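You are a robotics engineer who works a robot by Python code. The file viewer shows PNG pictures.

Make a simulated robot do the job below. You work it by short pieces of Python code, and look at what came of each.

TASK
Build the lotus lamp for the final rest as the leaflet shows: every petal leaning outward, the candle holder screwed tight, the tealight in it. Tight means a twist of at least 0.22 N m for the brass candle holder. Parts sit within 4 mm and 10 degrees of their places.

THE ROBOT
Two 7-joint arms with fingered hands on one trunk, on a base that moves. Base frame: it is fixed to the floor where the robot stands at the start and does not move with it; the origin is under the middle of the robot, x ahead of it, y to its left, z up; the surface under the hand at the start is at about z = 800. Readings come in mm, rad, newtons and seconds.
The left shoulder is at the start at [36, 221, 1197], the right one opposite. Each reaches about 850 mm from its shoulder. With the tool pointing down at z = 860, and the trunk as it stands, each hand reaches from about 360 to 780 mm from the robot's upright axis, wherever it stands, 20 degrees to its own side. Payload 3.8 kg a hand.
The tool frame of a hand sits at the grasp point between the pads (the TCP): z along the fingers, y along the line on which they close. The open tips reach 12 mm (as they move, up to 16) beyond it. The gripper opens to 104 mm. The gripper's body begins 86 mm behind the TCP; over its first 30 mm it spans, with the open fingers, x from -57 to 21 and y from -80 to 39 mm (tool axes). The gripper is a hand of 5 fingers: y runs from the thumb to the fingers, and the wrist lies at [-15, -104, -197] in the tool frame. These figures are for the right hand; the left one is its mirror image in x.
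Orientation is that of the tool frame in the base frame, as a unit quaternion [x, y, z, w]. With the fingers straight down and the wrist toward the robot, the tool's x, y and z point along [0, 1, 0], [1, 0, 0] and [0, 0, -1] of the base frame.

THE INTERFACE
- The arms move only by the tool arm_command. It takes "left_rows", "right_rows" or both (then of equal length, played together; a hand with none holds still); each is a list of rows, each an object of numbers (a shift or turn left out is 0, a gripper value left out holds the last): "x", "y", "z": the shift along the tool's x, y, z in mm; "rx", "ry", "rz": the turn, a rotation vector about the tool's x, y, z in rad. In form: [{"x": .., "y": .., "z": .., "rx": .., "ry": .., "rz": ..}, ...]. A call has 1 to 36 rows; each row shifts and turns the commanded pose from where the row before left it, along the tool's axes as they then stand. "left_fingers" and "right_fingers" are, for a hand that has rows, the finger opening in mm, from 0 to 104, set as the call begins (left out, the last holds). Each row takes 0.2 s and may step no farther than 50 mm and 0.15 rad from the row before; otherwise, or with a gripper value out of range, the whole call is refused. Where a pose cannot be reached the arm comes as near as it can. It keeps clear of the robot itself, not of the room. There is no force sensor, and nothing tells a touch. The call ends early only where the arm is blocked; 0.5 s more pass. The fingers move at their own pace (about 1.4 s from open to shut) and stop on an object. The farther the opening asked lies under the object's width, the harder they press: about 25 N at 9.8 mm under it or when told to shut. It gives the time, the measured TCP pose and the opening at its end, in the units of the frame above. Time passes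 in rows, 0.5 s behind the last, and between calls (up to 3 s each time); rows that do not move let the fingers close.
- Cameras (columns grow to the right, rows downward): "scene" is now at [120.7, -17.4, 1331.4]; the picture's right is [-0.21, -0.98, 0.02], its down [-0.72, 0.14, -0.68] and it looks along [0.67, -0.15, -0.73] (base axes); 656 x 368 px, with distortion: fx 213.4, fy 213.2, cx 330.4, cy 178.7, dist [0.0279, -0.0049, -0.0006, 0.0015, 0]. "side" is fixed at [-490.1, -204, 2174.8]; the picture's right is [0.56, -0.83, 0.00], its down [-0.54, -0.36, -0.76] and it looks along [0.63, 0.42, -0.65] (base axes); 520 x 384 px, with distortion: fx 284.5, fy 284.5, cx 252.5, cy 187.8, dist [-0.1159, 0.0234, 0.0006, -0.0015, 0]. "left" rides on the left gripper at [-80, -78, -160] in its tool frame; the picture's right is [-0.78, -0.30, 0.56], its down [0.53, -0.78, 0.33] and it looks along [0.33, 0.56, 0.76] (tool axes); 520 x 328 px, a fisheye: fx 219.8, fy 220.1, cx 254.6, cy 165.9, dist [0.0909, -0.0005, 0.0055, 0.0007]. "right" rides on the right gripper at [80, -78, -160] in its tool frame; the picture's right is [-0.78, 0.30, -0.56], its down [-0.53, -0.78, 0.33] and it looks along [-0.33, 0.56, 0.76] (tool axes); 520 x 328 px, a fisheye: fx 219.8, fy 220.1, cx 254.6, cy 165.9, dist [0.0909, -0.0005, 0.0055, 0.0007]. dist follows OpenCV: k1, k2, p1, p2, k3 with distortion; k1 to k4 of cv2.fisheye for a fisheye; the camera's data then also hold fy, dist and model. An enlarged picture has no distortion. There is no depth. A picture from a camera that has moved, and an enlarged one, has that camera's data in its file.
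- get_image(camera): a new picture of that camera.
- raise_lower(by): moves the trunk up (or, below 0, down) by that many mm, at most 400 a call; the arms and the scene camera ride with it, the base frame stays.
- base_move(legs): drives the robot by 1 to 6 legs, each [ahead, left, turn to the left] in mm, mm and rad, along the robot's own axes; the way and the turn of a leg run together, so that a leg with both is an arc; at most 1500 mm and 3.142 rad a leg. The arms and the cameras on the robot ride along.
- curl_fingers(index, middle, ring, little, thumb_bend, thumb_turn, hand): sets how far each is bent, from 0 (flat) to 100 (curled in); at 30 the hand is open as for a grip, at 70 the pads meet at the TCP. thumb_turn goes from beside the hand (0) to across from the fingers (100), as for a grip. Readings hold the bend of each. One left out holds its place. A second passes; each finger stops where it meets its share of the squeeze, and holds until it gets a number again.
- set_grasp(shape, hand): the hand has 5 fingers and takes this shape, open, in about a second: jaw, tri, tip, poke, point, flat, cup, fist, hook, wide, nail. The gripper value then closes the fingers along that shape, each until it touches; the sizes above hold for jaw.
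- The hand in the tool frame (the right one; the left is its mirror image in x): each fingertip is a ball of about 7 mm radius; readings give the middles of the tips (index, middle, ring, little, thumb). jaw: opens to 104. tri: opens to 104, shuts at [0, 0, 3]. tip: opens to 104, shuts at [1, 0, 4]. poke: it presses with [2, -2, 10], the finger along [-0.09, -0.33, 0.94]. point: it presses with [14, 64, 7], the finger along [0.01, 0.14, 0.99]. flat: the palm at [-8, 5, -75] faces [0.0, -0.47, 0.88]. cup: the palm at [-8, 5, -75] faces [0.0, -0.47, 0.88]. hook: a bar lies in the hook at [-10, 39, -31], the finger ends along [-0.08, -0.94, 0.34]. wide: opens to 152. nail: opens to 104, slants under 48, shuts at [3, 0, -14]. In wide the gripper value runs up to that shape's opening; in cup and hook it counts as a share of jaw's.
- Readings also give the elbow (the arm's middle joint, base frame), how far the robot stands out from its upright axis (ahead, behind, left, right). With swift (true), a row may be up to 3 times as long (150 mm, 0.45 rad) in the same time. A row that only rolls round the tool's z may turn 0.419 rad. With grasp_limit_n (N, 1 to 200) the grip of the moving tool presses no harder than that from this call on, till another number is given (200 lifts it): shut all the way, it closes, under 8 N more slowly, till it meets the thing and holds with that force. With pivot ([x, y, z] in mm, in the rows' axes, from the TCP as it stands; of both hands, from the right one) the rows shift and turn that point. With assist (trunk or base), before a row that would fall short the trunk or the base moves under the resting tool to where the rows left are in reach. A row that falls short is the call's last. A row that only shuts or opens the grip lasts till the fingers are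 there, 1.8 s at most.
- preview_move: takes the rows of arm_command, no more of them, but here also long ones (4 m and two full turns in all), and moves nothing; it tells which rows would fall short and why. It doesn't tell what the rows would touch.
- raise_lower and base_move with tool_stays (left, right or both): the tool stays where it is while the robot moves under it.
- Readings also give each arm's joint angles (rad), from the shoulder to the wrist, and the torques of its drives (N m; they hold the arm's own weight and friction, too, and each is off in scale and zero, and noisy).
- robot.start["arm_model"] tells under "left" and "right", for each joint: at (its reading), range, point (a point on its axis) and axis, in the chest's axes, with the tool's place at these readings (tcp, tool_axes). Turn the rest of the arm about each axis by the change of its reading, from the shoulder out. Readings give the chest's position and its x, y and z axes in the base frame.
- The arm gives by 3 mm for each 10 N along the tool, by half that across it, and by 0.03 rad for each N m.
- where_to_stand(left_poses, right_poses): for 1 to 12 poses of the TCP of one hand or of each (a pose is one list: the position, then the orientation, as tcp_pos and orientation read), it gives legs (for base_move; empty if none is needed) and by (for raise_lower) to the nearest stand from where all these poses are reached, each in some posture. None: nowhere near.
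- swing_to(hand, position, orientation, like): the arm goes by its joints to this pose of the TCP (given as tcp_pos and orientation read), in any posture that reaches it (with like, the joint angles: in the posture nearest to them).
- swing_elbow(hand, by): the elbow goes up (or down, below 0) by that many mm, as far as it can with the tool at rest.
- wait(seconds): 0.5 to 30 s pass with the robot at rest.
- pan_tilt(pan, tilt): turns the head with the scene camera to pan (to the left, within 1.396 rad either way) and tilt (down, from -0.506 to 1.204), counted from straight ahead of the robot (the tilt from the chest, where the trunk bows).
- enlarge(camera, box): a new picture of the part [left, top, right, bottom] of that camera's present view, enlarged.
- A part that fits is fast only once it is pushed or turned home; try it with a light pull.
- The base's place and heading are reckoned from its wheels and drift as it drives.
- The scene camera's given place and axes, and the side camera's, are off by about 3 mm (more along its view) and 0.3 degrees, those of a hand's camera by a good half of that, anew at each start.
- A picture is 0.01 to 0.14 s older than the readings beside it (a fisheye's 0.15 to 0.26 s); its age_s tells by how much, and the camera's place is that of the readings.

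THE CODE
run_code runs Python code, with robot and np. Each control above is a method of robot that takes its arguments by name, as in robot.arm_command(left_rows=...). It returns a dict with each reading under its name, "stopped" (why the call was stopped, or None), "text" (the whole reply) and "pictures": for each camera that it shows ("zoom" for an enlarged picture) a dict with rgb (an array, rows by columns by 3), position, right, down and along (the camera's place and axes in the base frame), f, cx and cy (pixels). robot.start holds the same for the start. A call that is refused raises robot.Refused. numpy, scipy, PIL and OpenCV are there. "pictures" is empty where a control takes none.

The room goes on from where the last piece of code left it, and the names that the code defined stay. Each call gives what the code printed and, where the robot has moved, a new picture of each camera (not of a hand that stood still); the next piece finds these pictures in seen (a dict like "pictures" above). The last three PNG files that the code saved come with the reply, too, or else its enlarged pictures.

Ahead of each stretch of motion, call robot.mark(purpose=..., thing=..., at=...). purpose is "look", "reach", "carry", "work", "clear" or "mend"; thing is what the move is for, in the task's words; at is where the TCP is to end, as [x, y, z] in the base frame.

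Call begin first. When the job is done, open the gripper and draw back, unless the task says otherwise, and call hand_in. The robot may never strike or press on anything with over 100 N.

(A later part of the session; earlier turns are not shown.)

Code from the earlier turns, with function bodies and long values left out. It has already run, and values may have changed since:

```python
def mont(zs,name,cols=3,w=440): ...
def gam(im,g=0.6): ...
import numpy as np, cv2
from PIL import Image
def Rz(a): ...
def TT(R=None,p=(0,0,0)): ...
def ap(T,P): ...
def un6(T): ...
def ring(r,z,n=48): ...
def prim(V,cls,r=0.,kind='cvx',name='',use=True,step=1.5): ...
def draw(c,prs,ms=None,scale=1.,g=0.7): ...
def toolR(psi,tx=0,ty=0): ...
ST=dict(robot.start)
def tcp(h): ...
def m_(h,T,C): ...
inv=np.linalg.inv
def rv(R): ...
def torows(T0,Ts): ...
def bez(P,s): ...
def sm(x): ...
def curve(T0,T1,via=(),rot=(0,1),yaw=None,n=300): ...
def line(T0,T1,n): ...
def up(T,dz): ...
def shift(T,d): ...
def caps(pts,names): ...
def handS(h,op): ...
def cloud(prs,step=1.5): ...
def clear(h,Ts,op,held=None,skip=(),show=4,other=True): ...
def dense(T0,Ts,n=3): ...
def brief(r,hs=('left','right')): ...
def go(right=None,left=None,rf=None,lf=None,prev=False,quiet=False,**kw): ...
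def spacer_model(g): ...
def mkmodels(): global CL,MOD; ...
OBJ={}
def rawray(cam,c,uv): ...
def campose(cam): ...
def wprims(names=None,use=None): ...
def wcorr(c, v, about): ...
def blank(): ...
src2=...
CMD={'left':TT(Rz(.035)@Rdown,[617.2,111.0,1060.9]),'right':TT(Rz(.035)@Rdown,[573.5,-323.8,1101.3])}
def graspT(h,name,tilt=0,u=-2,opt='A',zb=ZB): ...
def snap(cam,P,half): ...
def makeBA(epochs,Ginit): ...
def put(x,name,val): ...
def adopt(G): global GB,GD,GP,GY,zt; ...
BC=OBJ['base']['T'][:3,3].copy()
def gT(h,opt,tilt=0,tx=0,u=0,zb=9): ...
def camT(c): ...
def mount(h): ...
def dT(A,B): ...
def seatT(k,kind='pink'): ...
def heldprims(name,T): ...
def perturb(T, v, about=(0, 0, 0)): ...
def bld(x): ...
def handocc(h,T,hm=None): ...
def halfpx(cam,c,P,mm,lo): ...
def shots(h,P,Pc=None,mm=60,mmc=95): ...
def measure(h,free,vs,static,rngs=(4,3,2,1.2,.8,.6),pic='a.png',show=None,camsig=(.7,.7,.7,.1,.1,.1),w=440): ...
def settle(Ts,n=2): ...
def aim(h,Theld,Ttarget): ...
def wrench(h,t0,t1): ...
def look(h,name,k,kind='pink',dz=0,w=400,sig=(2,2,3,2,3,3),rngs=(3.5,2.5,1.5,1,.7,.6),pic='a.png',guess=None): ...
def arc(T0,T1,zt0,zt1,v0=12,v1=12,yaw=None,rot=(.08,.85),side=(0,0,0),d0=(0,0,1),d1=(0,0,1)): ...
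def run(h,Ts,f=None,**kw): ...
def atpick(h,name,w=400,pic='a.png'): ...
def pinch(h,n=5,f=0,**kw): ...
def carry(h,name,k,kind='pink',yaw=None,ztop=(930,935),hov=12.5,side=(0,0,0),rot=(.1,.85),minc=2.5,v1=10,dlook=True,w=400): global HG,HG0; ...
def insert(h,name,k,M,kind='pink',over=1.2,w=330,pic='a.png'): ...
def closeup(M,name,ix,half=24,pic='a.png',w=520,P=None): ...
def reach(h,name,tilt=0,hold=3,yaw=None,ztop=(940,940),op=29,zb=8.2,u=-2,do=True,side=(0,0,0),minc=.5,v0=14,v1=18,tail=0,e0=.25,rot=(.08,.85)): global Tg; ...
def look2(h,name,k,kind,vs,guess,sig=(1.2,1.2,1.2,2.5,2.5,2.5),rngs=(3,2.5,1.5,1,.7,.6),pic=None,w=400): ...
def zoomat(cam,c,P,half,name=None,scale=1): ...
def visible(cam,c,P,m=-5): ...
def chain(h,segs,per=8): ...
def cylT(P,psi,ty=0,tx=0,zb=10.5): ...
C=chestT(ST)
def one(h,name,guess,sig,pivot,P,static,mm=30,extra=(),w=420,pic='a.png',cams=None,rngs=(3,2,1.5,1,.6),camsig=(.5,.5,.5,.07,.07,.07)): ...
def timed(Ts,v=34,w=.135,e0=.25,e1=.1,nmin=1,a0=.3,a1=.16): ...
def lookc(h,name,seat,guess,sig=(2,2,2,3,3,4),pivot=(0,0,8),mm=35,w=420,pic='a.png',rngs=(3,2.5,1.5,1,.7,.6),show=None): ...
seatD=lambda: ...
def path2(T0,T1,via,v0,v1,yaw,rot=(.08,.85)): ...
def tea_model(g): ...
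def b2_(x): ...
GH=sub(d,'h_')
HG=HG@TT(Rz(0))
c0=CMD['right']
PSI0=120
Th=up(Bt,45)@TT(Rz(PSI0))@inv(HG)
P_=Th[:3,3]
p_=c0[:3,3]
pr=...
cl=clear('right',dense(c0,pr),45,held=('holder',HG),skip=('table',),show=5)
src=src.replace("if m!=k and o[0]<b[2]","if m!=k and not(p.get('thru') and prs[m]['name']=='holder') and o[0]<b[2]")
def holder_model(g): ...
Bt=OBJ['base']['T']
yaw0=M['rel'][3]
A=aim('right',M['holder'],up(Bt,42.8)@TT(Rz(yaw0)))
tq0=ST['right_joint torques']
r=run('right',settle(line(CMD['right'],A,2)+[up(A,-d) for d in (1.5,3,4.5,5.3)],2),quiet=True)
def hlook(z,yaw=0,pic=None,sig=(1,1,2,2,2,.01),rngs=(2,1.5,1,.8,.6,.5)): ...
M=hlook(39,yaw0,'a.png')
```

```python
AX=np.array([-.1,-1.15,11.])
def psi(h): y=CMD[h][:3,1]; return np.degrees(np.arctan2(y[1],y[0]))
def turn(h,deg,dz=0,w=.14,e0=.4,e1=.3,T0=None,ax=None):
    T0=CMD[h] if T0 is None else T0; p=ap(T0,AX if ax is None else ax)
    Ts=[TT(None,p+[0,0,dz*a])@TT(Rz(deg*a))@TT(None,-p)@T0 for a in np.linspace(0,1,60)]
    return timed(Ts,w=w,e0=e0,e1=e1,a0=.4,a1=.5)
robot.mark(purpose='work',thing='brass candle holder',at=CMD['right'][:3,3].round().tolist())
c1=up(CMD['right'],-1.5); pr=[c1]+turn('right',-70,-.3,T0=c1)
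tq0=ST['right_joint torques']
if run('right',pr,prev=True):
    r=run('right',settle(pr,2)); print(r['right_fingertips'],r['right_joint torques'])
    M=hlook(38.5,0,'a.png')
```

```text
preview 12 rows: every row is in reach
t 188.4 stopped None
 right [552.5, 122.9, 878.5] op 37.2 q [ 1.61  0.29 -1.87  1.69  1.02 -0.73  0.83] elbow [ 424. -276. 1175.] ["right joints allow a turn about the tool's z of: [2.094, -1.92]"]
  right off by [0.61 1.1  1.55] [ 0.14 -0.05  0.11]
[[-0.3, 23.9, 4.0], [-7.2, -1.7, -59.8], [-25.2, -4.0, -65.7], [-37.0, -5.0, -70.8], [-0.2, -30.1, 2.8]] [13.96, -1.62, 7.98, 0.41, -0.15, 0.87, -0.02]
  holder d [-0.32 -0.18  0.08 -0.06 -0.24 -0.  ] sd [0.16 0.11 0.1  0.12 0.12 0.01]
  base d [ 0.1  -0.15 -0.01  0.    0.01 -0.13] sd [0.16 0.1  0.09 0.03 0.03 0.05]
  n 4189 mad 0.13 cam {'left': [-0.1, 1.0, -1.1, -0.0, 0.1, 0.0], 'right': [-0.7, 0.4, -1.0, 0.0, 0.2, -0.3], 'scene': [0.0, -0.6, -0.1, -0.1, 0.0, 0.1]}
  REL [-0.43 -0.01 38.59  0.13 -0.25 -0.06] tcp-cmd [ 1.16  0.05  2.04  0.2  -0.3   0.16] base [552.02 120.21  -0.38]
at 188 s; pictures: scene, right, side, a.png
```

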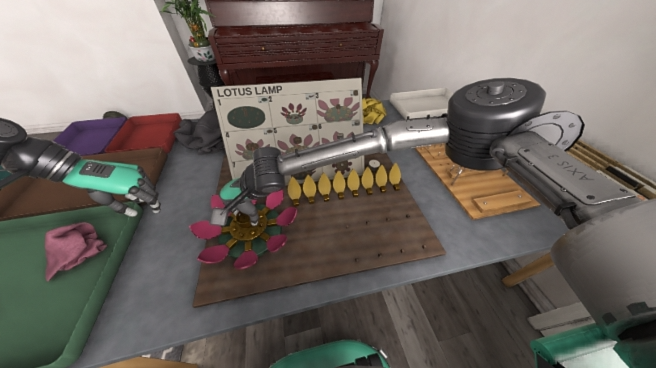

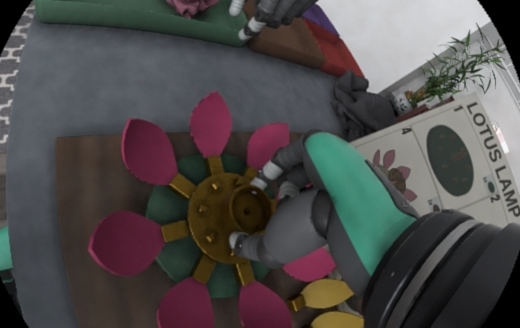

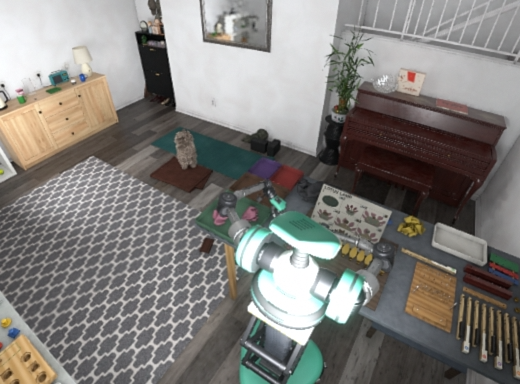

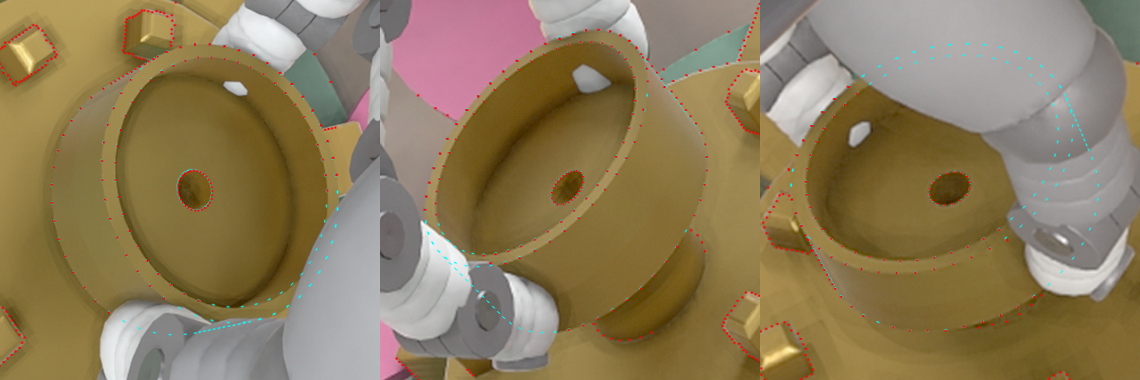

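```python
c0=CMD['right']; c1=shift(c0,[-.5,-.5,.3]); pr=turn('right',-78,-.2,T0=c1)
print(psi('right'),clear('right',pr,45,skip=('holder',),show=3))
if run('right',pr,prev=True):
    r=run('right',settle(pr,2)); print(r['right_fingertips'],r['right_joint torques'])
    M=hlook(38.3,0,'a.png'); print(ap(inv(M['tcp']),ap(M['holder'],[0,0,0])))
```

```text
49.384648218586214 [(11.0, 'disc', 'thumb', 'row11'), (20.8, 'base', 'index', 'row11'), (29.2, 'spacer', 'index', 'row9')]
preview 12 rows: every row is in reach
t 191.3 stopped None
 right [552.3, 120.7, 879.4] op 37.1 q [ 1.36 -0.06 -1.64  1.46  0.67 -1.77  2.02] elbow [ 412. -171. 1111.] ["right joints allow a turn about the tool's z of: [0.873, -3.316]"]
  right off by [0.93 0.73 2.35] [ 0.3  -0.15 -0.05]
[[0.4, 24.5, 3.6], [-7.2, -1.7, -59.8], [-25.2, -4.0, -65.7], [-37.0, -5.0, -70.8], [0.5, -28.4, 2.9]] [14.05, -3.88, 7.19, 1.17, -1.05, 0.53, 0.12]
  holder d [-0.51 -0.19 -0.04 -0.17 -0.29 -0.  ] sd [0.18 0.13 0.11 0.11 0.14 0.01]
  base d [-0.06  0.   -0.02  0.01 -0.   -0.05] sd [0.18 0.12 0.1  0.03 0.03 0.05]
  n 3827 mad 0.13 cam {'left': [0.4, 1.2, -1.1, -0.0, 0.0, 0.1], 'right': [-0.4, -1.1, -0.7, 0.2, 0.1, -0.2], 'scene': [0.2, -0.2, -0.1, -0.0, 0.0, 0.1]}
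  REL [-0.44 -0.19 38.28  0.05 -0.28 -0.18] tcp-cmd [ 0.89  0.12  1.64  0.11 -0.24  0.13] base [551.96 120.21  -0.43]
[-0.879 -0.757 14.578]
at 191 s; pictures: scene, right, side, a.png
```

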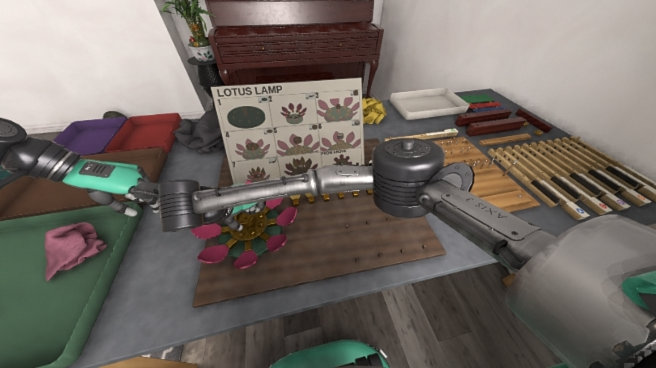

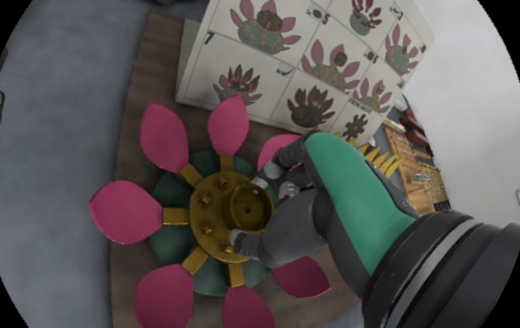

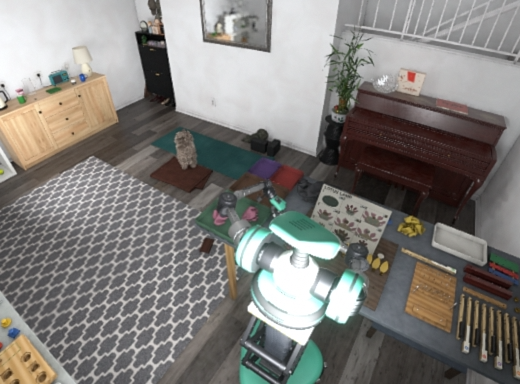

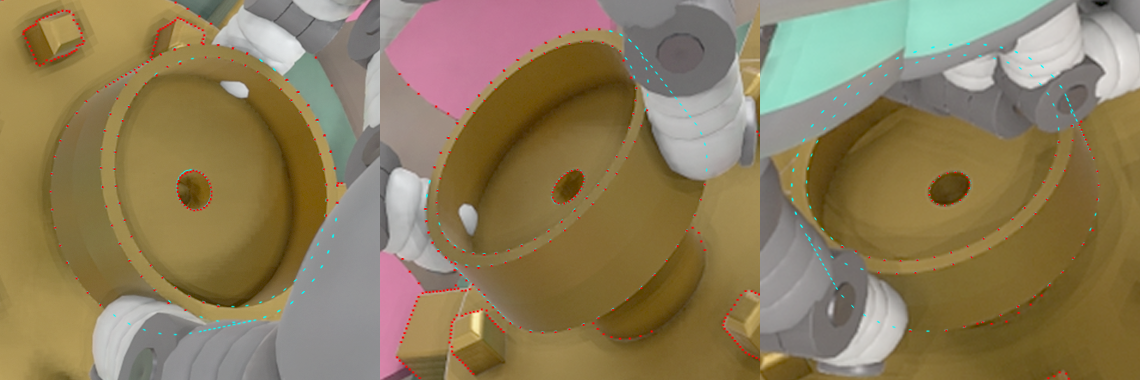

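```python
src2=src2.replace("[float(round(v,3)) for v in D[:3,3]]+[float(round(v,6)) for v in w]","[float(round(v,3))+0. for v in D[:3,3]]+[float(round(v,6))+0. for v in w]")
CEN=np.array([550.6,120.3])
def roll(T0,deg,w,e0=.4,e1=.3):
    n=1
    while True:
        k=np.arange(n); sp=np.minimum(1,np.minimum(e0+.35*k,e1+.35*(n-1-k)))
        if sp.sum()*w>=abs(np.radians(deg)): break
        n+=1
    return [TT(Rz(deg*a)@T0[:3,:3],T0[:3,3]) for a in np.cumsum(sp)/sp.sum()]
def windback(zh,to=130,op=57):
    c0=CMD['right']; T=TT(toolR(psi('right')),[*CEN,OBJ['base']['T'][2,3]+zh+14.2]); pr=[c0,c0,T]+roll(T,to-psi('right'),.3)
    r=run('right',pr,op,quiet=True); print(' back',r['stopped'],dT(tcp('right'),CMD['right']),r['right_fingertips'][0],r['right_fingertips'][4])
def stroke(deg,w=.22,lim=12):
    pinch('right',3,grasp_limit_n=lim); pr=roll(CMD['right'],-deg,w)
    r=run('right',settle(pr,1),quiet=True); print(' turn',r['stopped'],dT(tcp('right'),CMD['right']),r['right_fingertips'][0],r['right_fingertips'][4],r['right_joint torques'][4:])
T=TT(toolR(psi('right')),[*CEN,878.6]); a_=roll(T,130-psi('right'),.3); print(run('right',[T]+a_+roll(a_[-1],-160,.22),prev=True), clear('right',a_,57,show=4))
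windback(38.3); M=hlook(38.3,0,None); print(ap(inv(M['tcp']),ap(M['holder'],[0,0,0])))
```

```text
preview 28 rows: every row is in reach
True [(12.7, 'disc', 'index', 'row6'), (25.7, 'base', 'index', 'row4'), (29.7, 'P4', 'thumb', 'row2'), (29.8, 'P5', 'index', 'row11')]
 back None [ 1.1   1.7   1.49  0.11  0.04 -0.01] [0.1, 36.9, 4.0] [-0.1, -37.2, 2.8]
  holder d [-0.63  0.07  0.06 -0.13 -0.28 -0.  ] sd [0.18 0.12 0.11 0.14 0.14 0.01]
  base d [-0.16  0.15 -0.04  0.01 -0.    0.24] sd [0.18 0.12 0.1  0.03 0.03 0.05]
  n 4161 mad 0.14 cam {'left': [0.6, 1.0, -1.7, -0.1, 0.0, -0.1], 'right': [-0.8, 0.7, -0.6, -0.1, 0.1, 0.1], 'scene': [0.0, -0.4, -0.6, 0.0, 0.0, -0.0]}
  REL [-0.47 -0.06 38.4  -0.24 -0.28 -0.13] tcp-cmd [ 1.05  0.25  0.4   0.15  0.14 -0.19] base [551.8  120.36  -0.19]
[ 0.389 -0.103 14.537]
at 196 s; pictures: scene, right, side, 769_zoom.png, 771_zoom.png, 772_zoom.png
```

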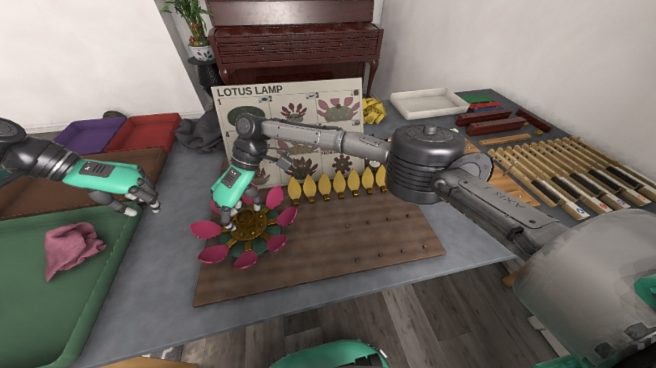

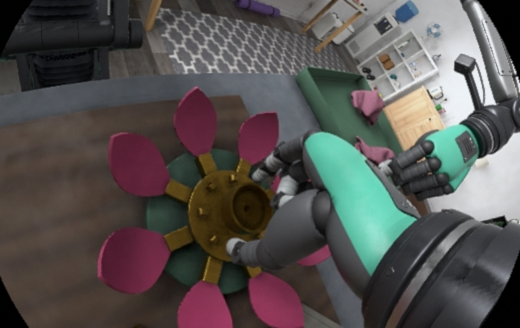

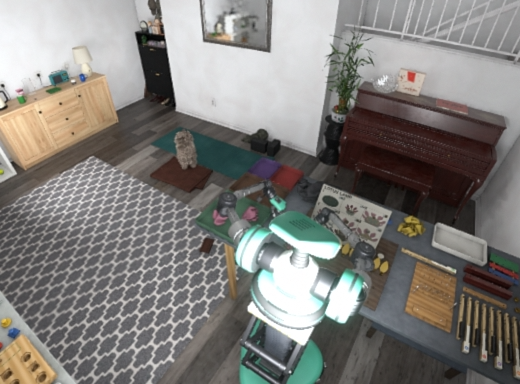

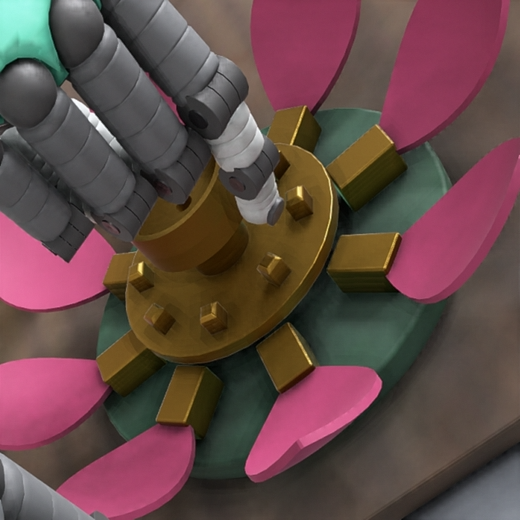

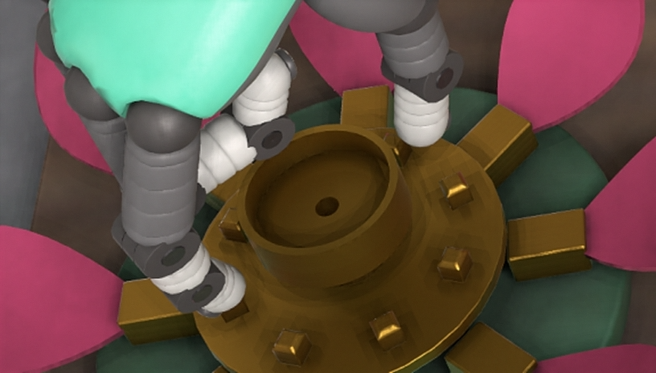

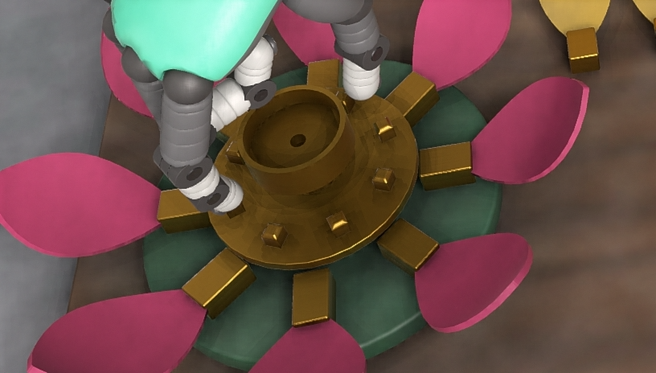

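```python
import io, contextlib
def quiet(f,*a,**k):
    with contextlib.redirect_stdout(io.StringIO()): return f(*a,**k)
zh=38.3; HZ=[]
for n in range(3):
    if n: windback(zh)
    stroke(160)
    M=quiet(hlook,zh-.5,0,'a.png'); zh=M['rel'][2]; by=un6(M['base']); HZ.append(zh)
    print('holder',M['rel'].round(2),'base',by[[0,1,3]].round(2),'tcp-cmd',dT(M['tcp'],CMD['right']))
    if zh<36.3 or abs(by[3]+.3)>1.5 or np.hypot(by[0]-551.9,by[1]-120.2)>1.5 or ST['stopped']: break
```

```text
pinch None 37.3 [-0.2, 25.4, 4.2] [0.0, -27.6, 2.9]
 turn None [ 1.6   0.3   0.89 -0.07 -0.57 -0.16] [-1.0, 25.2, 3.7] [-1.0, -29.5, 3.0] [-1.21, 0.39, 0.11]
holder [-0.43 -0.   37.83  0.49 -0.32 -0.18] base [552.27 120.36  -0.68] tcp-cmd [ 2.66  0.42  0.09  0.09 -0.57  0.54]
 back None [ 0.8   0.1   1.48  0.12 -0.32 -0.12] [0.3, 36.2, 4.0] [0.5, -37.0, 3.0]
 pinch None 38.3 [-0.2, 25.7, 4.1] [0.0, -27.5, 3.6]
 turn None [ 1.6  -0.3   0.28  0.03 -0.51 -0.1 ] [-0.1, 25.1, 4.0] [-1.2, -28.0, 2.6] [-1.39, 0.38, 0.17]
holder [-0.43 -0.07 37.42 -0.2  -0.33 -0.24] base [552.12 120.29  -0.48] tcp-cmd [ 2.38  0.5   0.1   0.08 -0.45  0.22]
 back None [ 0.3   1.3   0.6   0.29 -0.14  0.13] [-0.7, 36.1, 3.9] [-0.5, -36.6, 2.8]
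 pinch None 39.9 [-0.4, 26.5, 4.1] [-0.3, -28.9, 3.3]
 turn None [ 0.3  -1.8   0.5   0.04  0.16 -0.1 ] [-0.4, 26.5, 4.1] [-0.9, -27.8, 2.7] [-1.24, 0.3, 0.1]
holder [-0.38 -0.18 36.96  0.02 -0.27 -0.18] base [552.18 120.36  -0.5 ] tcp-cmd [ 1.45 -1.08  0.19  0.1  -0.09  0.11]
at 221 s; pictures: scene, right, side, a.png
```

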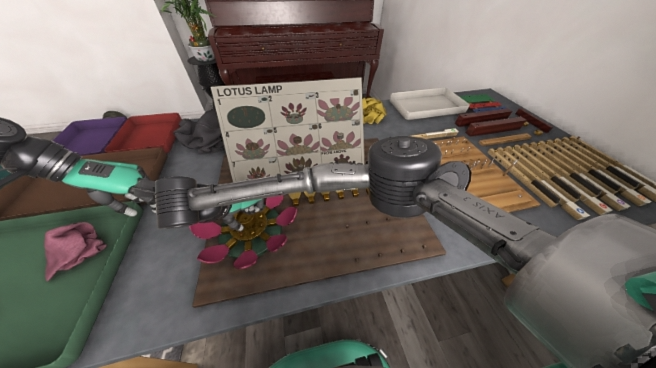

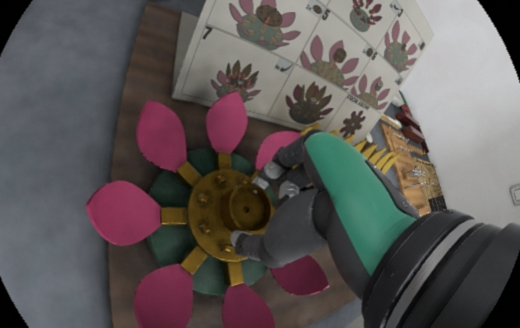

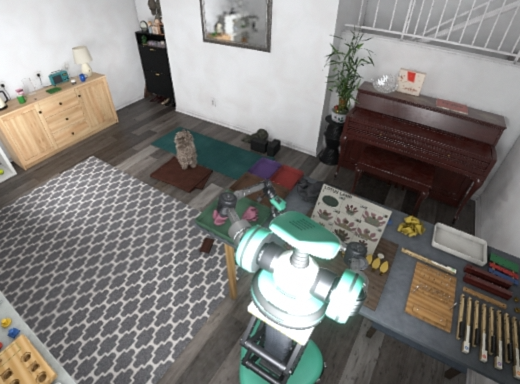

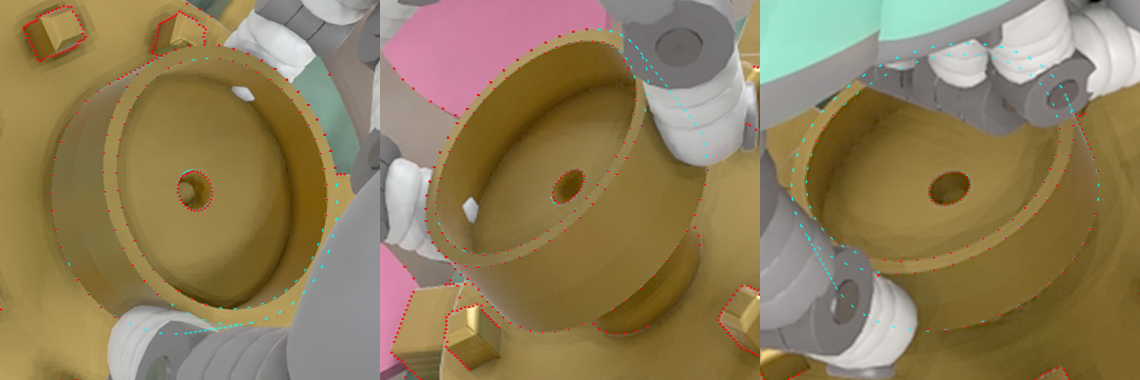

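```python
CEN=np.array([550.4,120.4])
for n in range(2):
    windback(zh); stroke(160)
    M=quiet(hlook,zh-.44,0,'a.png'); zh=M['rel'][2]; by=un6(M['base']); HZ.append(zh)
    print('holder',M['rel'].round(2),'base',by[[0,1,3]].round(2),'tcp-cmd',dT(M['tcp'],CMD['right']))
    if zh<36.3 or abs(by[3]+.3)>1.5 or np.hypot(by[0]-551.9,by[1]-120.2)>1.5 or ST['stopped']: break
```

```text
back None [-0.4   0.4   1.35  0.03  0.25  0.35] [0.4, 36.0, 4.6] [0.1, -38.0, 3.2]
 pinch None 37.3 [0.3, 26.2, 4.1] [0.0, -27.5, 3.0]
 turn None [ 0.8   0.3   1.65 -0.1  -0.06  0.16] [0.3, 26.2, 4.1] [0.0, -27.5, 3.0] [-0.13, -0.22, -0.14]
holder [-0.37 -0.18 36.47  0.05 -0.24 -0.2 ] base [552.27 120.31  -0.55] tcp-cmd [ 2.37  0.31  0.28 -0.01 -0.12  0.63]
 back None [ 0.7   0.5   1.17  0.4  -0.1   0.13] [1.1, 36.5, 3.7] [0.1, -34.9, 3.4]
 pinch None 38.2 [-0.2, 26.2, 4.1] [1.0, -28.9, 3.3]
 turn None [ 2.6   0.1   1.07  0.17 -0.3  -0.1 ] [-0.2, 26.2, 4.1] [-0.4, -28.0, 4.1] [-0.54, 0.11, 0.04]
holder [-0.49 -0.14 36.07  0.04 -0.22 -0.14] base [552.36 120.33  -0.59] tcp-cmd [ 2.13 -0.12  0.99  0.07 -0.26  0.15]
at 241 s; pictures: scene, side, a.png
```

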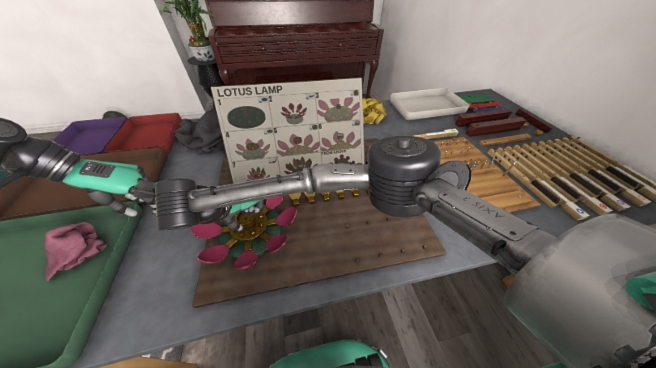

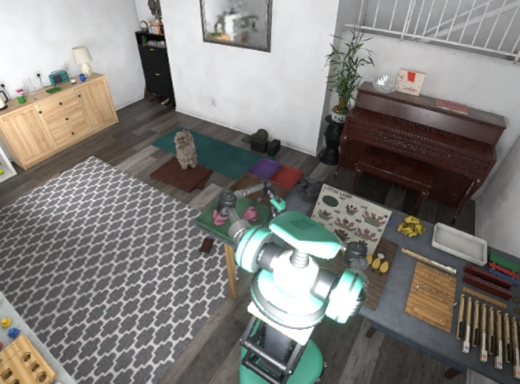

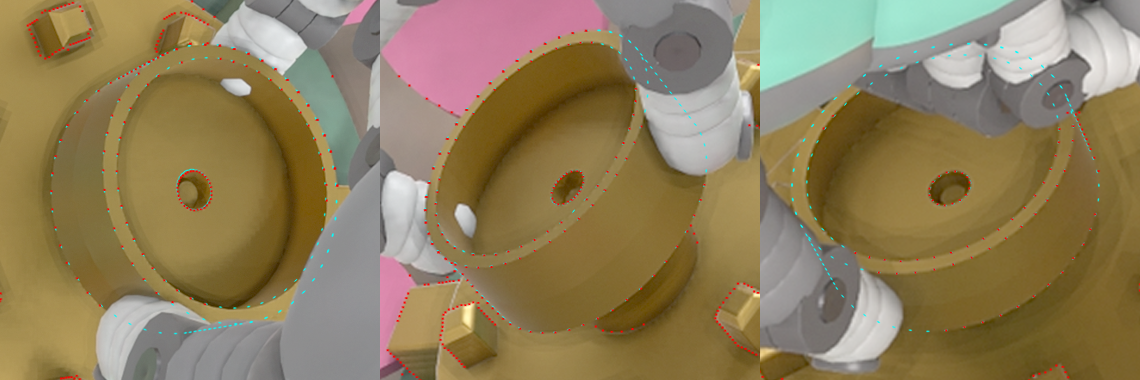

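```python
CEN=np.array([550.5,120.4])
def step(deg,w=.2,dz=0,pic='a.png'):
    global M,zh
    pr=roll(CMD['right'],-deg,w); pr=[up(T,dz*(i+1)/len(pr)) for i,T in enumerate(pr)]
    r=run('right',settle(pr,1),quiet=True); ft=r['right_fingertips']
    M=quiet(hlook,zh-deg/360*.5,0,pic); zh=M['rel'][2]; by=un6(M['base'])
    print('psi %.0f'%psi('right'),r['stopped'],'z %.2f'%zh,'base',by[[0,1,3]].round(2),'tcp-cmd',dT(M['tcp'],CMD['right']),ft[0],ft[4],r['right_joint torques'][4:]); return by[3],ft[0][0]-ft[4][0]
windback(zh); pinch('right',3,grasp_limit_n=12); y0=un6(OBJ['base']['T'])[3]
for n in range(4):
    y,df=step(40)
    if abs(y-y0)>1.2 or abs(df)>3 or ST['stopped']: break
```

```text
back None [ 0.5   0.9   1.79  0.32  0.12 -0.01] [0.0, 34.9, 4.0] [-0.1, -36.6, 3.4]
 pinch None 38.2 [0.2, 26.5, 4.7] [-0.2, -28.1, 3.2]
psi 90 None z 36.09 base [552.34 120.33  -0.43] tcp-cmd [0.82 0.17 0.89 0.11 0.09 0.1 ] [0.0, 25.7, 4.0] [-0.2, -28.1, 3.2] [0.46, 0.52, -0.07]
psi 50 None z 35.93 base [552.87 120.58  -0.91] tcp-cmd [ 1.96  0.68  0.61 -0.07 -0.35  1.42] [0.0, 25.7, 4.0] [-0.2, -28.1, 3.2] [-0.51, 0.64, 0.01]
psi 10 None z 34.41 base [552.48 120.49  -0.91] tcp-cmd [ 1.76  0.87  1.01 -0.24 -0.14  1.16] [0.0, 25.7, 4.0] [-0.2, -28.1, 3.2] [-0.48, 0.46, 0.0]
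psi -30 None z 35.68 base [552.65 120.48  -0.94] tcp-cmd [1.98 0.91 1.3  0.21 0.04 0.91] [0.0, 25.7, 4.0] [-0.2, -28.1, 3.2] [-0.85, -0.11, 0.04]
at 254 s; pictures: scene, side, a.png
```

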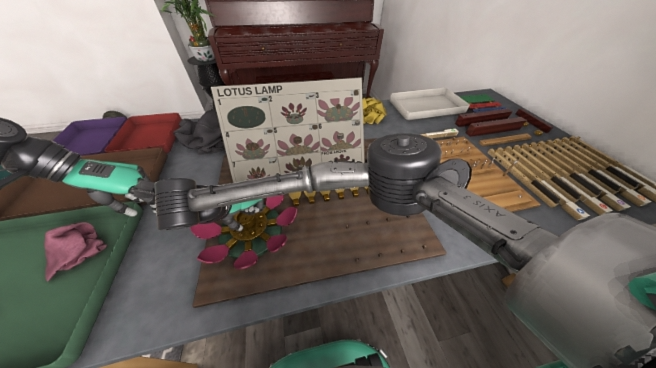

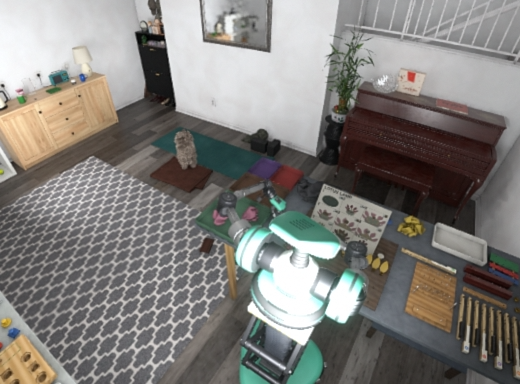

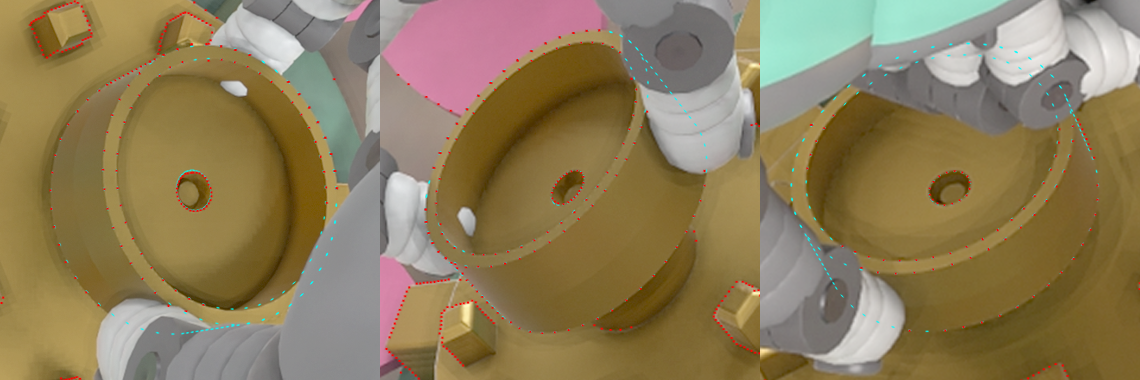

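```python
def step(deg,w=.16,dz=0,pic='a.png'):
    global M,zh
    pr=roll(CMD['right'],-deg,w); pr=[up(T,dz*(i+1)/len(pr)) for i,T in enumerate(pr)]
    r=run('right',settle(pr,2),quiet=True); ft=r['right_fingertips']; B=OBJ['base']['T']
    M=quiet(lookc,'right','holder',B,B@TT(None,[-.45,-.12,zh-deg/360*.5]),sig=(.4,.4,.4,.4,.4,.01),pivot=(0,0,11),mm=45,pic=None,rngs=(3,2,1.2,.8,.6,.5)); zh=M['rel'][2]; by=un6(M['base'])
    closeup(M,'holder',[i for i,v in enumerate(M['vs']) if i==0 or v['cam']!=M['vs'][i-1]['cam']],half=40,P=ap(M['holder'],[0,0,7]),w=380,pic=pic)
    print('psi %.0f'%psi('right'),r['stopped'],'z %.2f'%zh,'base',by[[0,1,3]].round(2),'tcp-cmd',dT(M['tcp'],CMD['right']),ft[0],ft[4],r['right_joint torques'][4:]); return by[3],ft[0][0]-ft[4][0]
windback(zh); pinch('right',3,grasp_limit_n=12); y0=un6(OBJ['base']['T'])[3]
for n in range(5):
    y,df=step(32)
    if abs(y-y0)>1.2 or abs(df)>3 or ST['stopped']: break
```

```text
back None [0.2  0.8  1.8  0.22 0.08 0.13] [0.0, 35.9, 4.6] [-0.2, -37.4, 3.5]
 pinch None 39.1 [-0.6, 26.1, 4.4] [-0.6, -28.2, 3.3]
psi 98 None z 35.63 base [552.22 120.39  -0.36] tcp-cmd [1.06 0.51 0.57 0.3  0.22 0.24] [-0.6, 26.1, 4.4] [-0.6, -28.2, 3.3] [0.39, 0.4, -0.12]
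psi 66 None z 35.62 base [552.18 120.4   -0.37] tcp-cmd [ 1.14  0.57  0.71  0.38 -0.22  0.28] [-0.6, 26.1, 4.4] [-0.6, -28.2, 3.3] [-0.04, 0.74, -0.09]
psi 34 None z 35.58 base [551.97 120.35  -0.42] tcp-cmd [ 1.32  1.04  0.88  0.32 -0.15  0.13] [-0.6, 26.1, 4.4] [-0.6, -28.5, 3.2] [-0.11, 0.24, -0.09]
psi 2 None z 35.30 base [551.86 120.3   -0.45] tcp-cmd [ 1.49  0.63  0.85  0.28 -0.35  0.28] [-0.6, 26.1, 4.4] [-1.1, -27.9, 3.0] [-0.47, 0.2, -0.05]
psi -30 None z 35.21 base [551.91 120.3   -0.41] tcp-cmd [ 1.42  0.05  0.62  0.12 -0.13  0.3 ] [-0.6, 26.1, 4.4] [0.3, -27.6, 3.3] [-0.24, 0.04, -0.11]
at 269 s; pictures: scene, side, a.png
```

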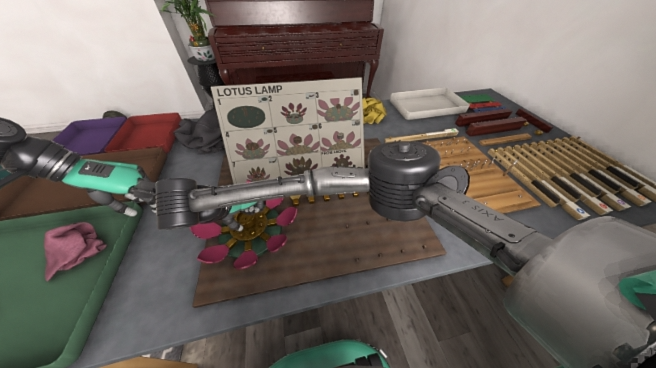

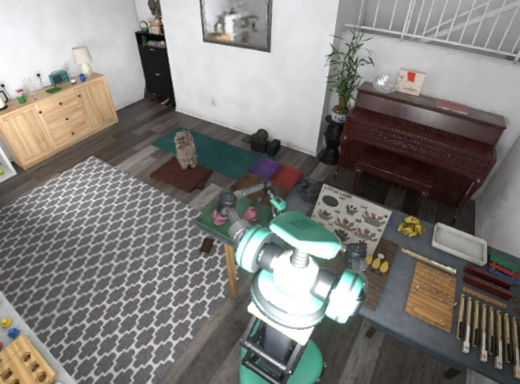

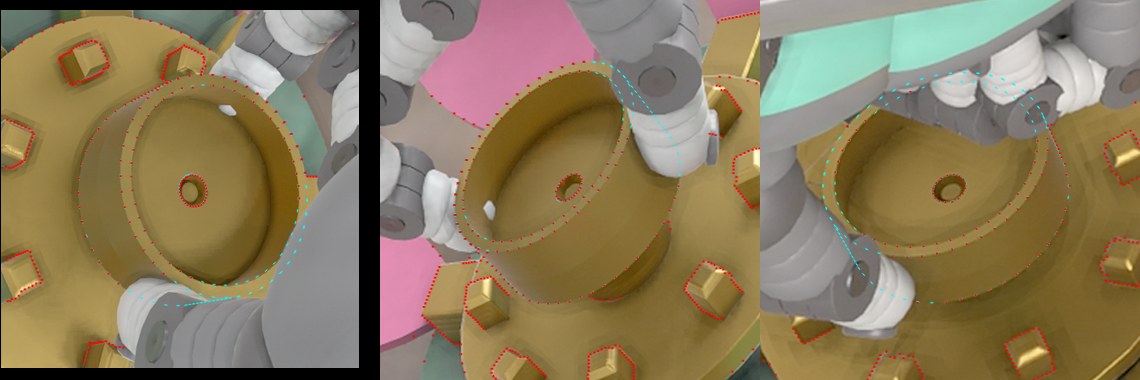

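```python
windback(zh); pinch('right',3,grasp_limit_n=12); y0=un6(OBJ['base']['T'])[3]
for n in range(5):
    y,df=step(32)
    if abs(y-y0)>1.2 or abs(df)>3 or ST['stopped']: break
```

```text
back None [-1.4   0.4   0.61 -0.01  0.36  0.24] [-0.3, 34.9, 3.7] [-0.1, -36.8, 2.7]
 pinch None 36.3 [0.4, 26.0, 3.7] [0.1, -27.4, 3.2]
psi 98 None z 35.18 base [552.   120.29  -0.35] tcp-cmd [0.23 0.35 0.45 0.37 0.21 0.25] [0.3, 25.0, 4.3] [-0.9, -28.0, 3.2] [0.28, 0.23, -0.11]
psi 66 None z 35.17 base [551.98 120.31  -0.35] tcp-cmd [ 0.83  0.77  0.59  0.29 -0.15  0.44] [0.3, 25.0, 4.3] [-0.1, -28.5, 2.8] [0.14, 0.87, -0.03]
psi 34 None z 35.08 base [552.01 120.12  -0.44] tcp-cmd [ 1.04  1.02  0.87  0.05 -0.29  0.29] [0.3, 25.0, 4.3] [-0.1, -28.5, 2.8] [-0.18, 0.68, -0.04]
psi 2 None z 34.85 base [551.94 120.3   -0.44] tcp-cmd [ 1.26  0.52  0.79  0.39 -0.08  0.45] [0.3, 25.0, 4.3] [0.8, -27.7, 2.9] [-0.37, 0.29, -0.03]
psi -30 None z 34.74 base [551.94 120.28  -0.45] tcp-cmd [ 1.78  0.32  0.3  -0.04 -0.17  0.46] [0.3, 25.0, 4.3] [-0.3, -28.0, 3.3] [-0.41, 0.01, -0.03]
at 284 s; pictures: scene, side, a.png
```

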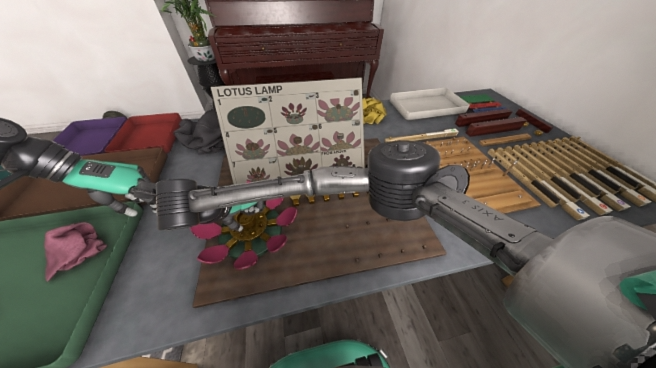

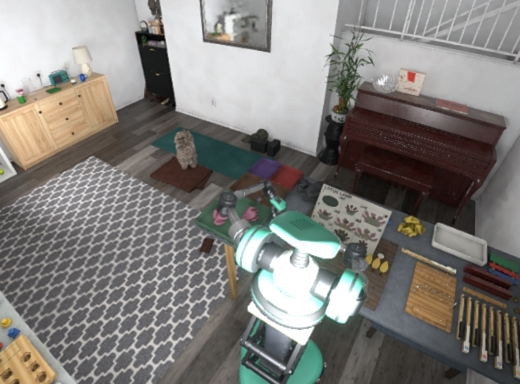

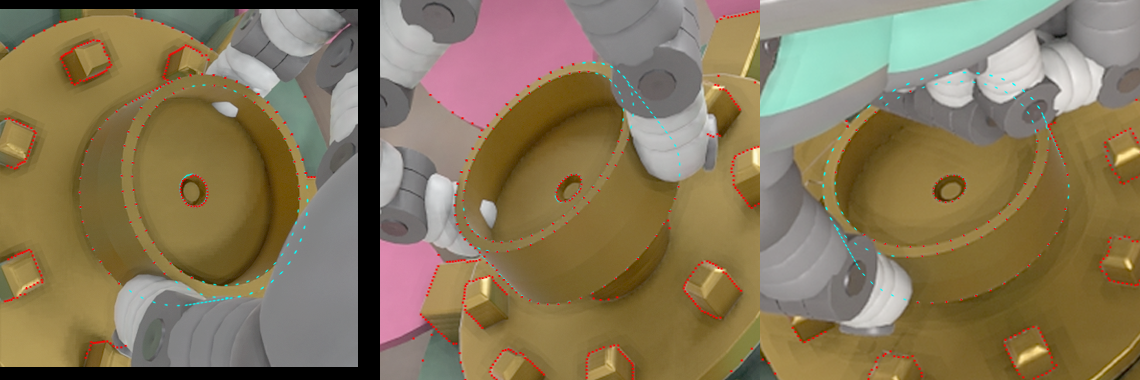

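```python
vs=shots('right',BC+[0,0,30],BC,mm=55); on=[n for n in OBJ if OBJ[n].get('on') and n!='disc']
OBJ['holder']['T']=M['holder']
M2=measure('right',{'disc':(OBJ['disc']['T'],[.5,.5,1.5,.7,.7,1.5],(0,0,0),[]),'holder':(M['holder'],[.4,.4,.4,.4,.4,.01],(0,0,0),[]),'base':(OBJ['base']['T'],[.5,.5,.1,.03,.03,.4],(0,0,0),on)},vs,['Y0','Y1','Y2'],rngs=(2,1.5,1,.8,.6),pic=None)
print(un6(inv(M2['base'])@M2['disc']),un6(inv(M2['base'])@M2['holder']))
c=campose('left'); z=zoomat('left',c,BC+[0,0,25],26); Image.fromarray(gam(z['rgb'],.55)).resize((900,900),Image.LANCZOS).save('a.png')
```

```text
disc d [-0.04  0.09  0.08 -0.18 -0.2   0.04] sd [0.16 0.12 0.11 0.13 0.1  0.07]
  holder d [ 0.01  0.02  0.06 -0.08 -0.09 -0.  ] sd [0.16 0.12 0.11 0.11 0.14 0.01]
  base d [-0.04 -0.01 -0.02  0.01  0.   -0.  ] sd [0.16 0.12 0.09 0.03 0.03 0.05]
  n 4131 mad 0.15 cam {'left': [0.2, 0.5, -1.0, 0.1, -0.1, 0.0], 'right': [-0.6, 0.7, -0.2, 0.1, -0.1, -0.0], 'scene': [0.1, -0.5, -0.2, -0.0, 0.0, 0.1]}
[-0.019  0.094 16.595  0.043 -0.204 -0.193] [-0.354 -0.115 34.818  0.01  -0.374 -0.288]
at 284 s; pictures: a.png
```

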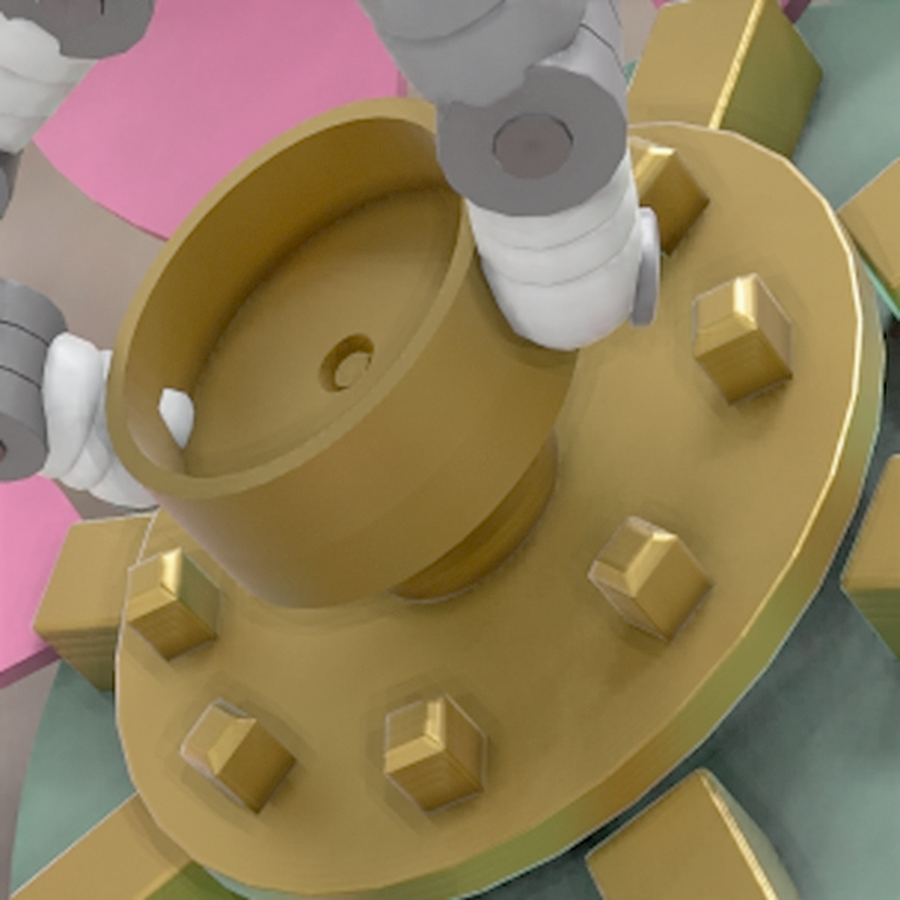

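```python
windback(zh); pinch('right',3,grasp_limit_n=12); y0=un6(OBJ['base']['T'])[3]
for n in range(4):
    y,df=step(40)
    if abs(y-y0)>1.2 or abs(df)>3 or ST['stopped']: break
```

```text
back None [ 0.6   1.4   1.9   0.29 -0.14  0.5 ] [-0.1, 36.9, 5.0] [0.3, -37.2, 3.1]
 pinch None 39.1 [-0.2, 25.3, 4.6] [-0.2, -27.7, 3.0]
psi 90 None z 34.98 base [552.15 120.37  -0.54] tcp-cmd [ 1.34  0.62  0.9  -0.01 -0.08  0.47] [0.4, 24.7, 3.5] [-0.9, -27.4, 2.7] [0.58, 0.75, -0.04]
psi 50 None z 34.93 base [552.07 120.31  -0.41] tcp-cmd [ 1.41  0.51  0.62  0.29 -0.13  0.47] [0.4, 24.7, 3.5] [-0.9, -27.4, 2.7] [0.12, 0.7, 0.03]
psi 10 None z 34.71 base [551.83 120.25  -0.5 ] tcp-cmd [ 1.25  1.24  1.03  0.27 -0.07  0.86] [1.2, 25.3, 4.0] [-0.9, -27.4, 2.7] [-0.51, -0.05, 0.12]
psi -30 None z 34.58 base [551.57 118.79  -1.97] tcp-cmd [ 4.26  5.26  1.24  0.33 -0.25  0.77] [1.2, 25.3, 4.0] [6.1, -23.7, 2.7] [0.63, -2.19, -0.25]
at 298 s; pictures: scene, right, side, a.png
```

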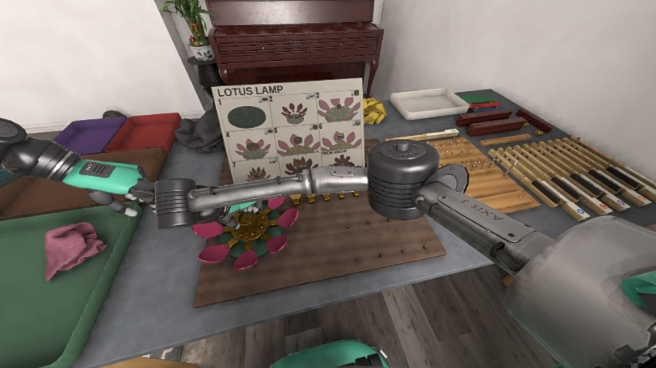

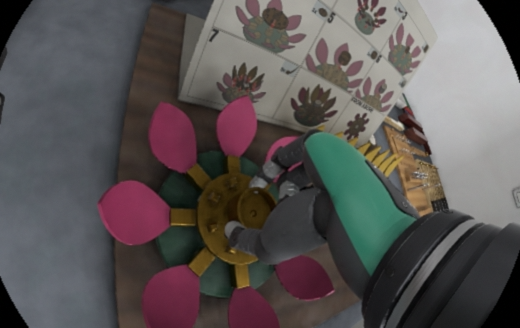

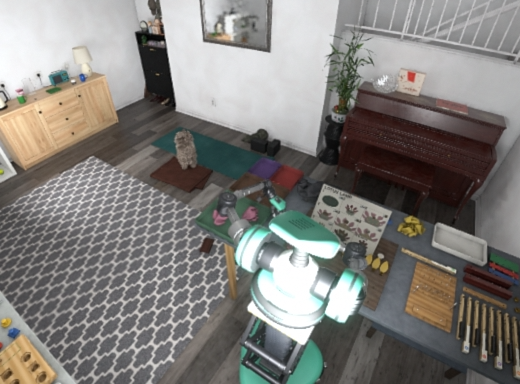

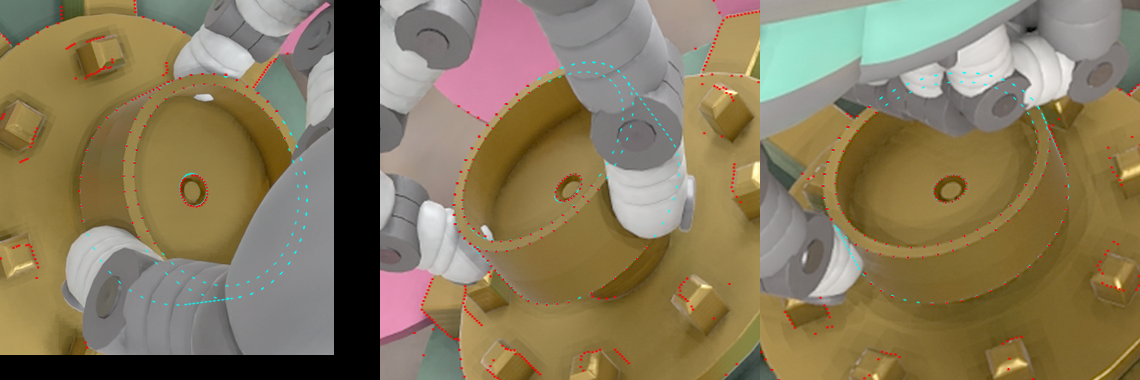

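```python
def basefit(h,yaws=(0,),name=None,pic='a.png',sig=(3,3,.2,.1,.1,3)):
    vs=shots(h,BC+[0,0,30],BC,mm=70,mmc=130); on=[n for n in OBJ if OBJ[n].get('on')]; best_=None
    for y in yaws:
        M_=quiet(measure,h,{'base':(OBJ['base']['T']@TT(Rz(y)),sig,(0,0,0),on)},vs,['Y0','Y1','Y2','Y3'],rngs=(5,4,3,2,1,.7),pic=None)
        print(y,un6(M_['base']).round(2),M_['F']['n'],round(M_['F']['mad'],2))
        if best_ is None or M_['F']['n']>best_['F']['n']: best_=M_
    M_=best_
    for n in on+['base']: OBJ[n]['T']=M_[n]
    if pic:
        ix=[i for i,v in enumerate(vs) if i==len(vs)-1 or v['cam']!=vs[i+1]['cam']]; p=wprims(on+['base'])
        mont([draw(M_['cs'][i],[q for q in p if q['name'] in('leaf','foot','holder','disc','base') or q['name'].startswith('dpeg')]) for i in ix],pic,len(ix),440)
    return M_
OBJ['holder']['T']=OBJ['base']['T']@TT(None,[-.3,-.1,34.6]); OBJ['holder']['on']=True
M=basefit('right',(-2,-6,-10,-14)); BC=OBJ['base']['T'][:3,3].copy(); print(dT(M['tcp'],CMD['right']),ap(inv(M['tcp']),ap(M['holder'],[0,0,11])),ST['right_joint torques'])
```

```text
-2 [551.23 118.29 825.63  -2.01  -0.02  -0.04] 4018 0.2
-6 [551.23 118.29 825.63  -2.01  -0.02  -0.04] 4019 0.2
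-10 [551.02 118.09 825.71 -13.47   0.02   0.08] 1857 0.19
-14 [551.01 118.   825.66 -14.92   0.05   0.04] 1870 0.17
[ 3.95  4.74  1.13  0.32 -0.26  0.75] [-7.79   0.284  4.549] [12.44, -1.94, 5.39, 1.66, 0.63, -2.19, -0.25]
at 298 s; pictures: a.png
```

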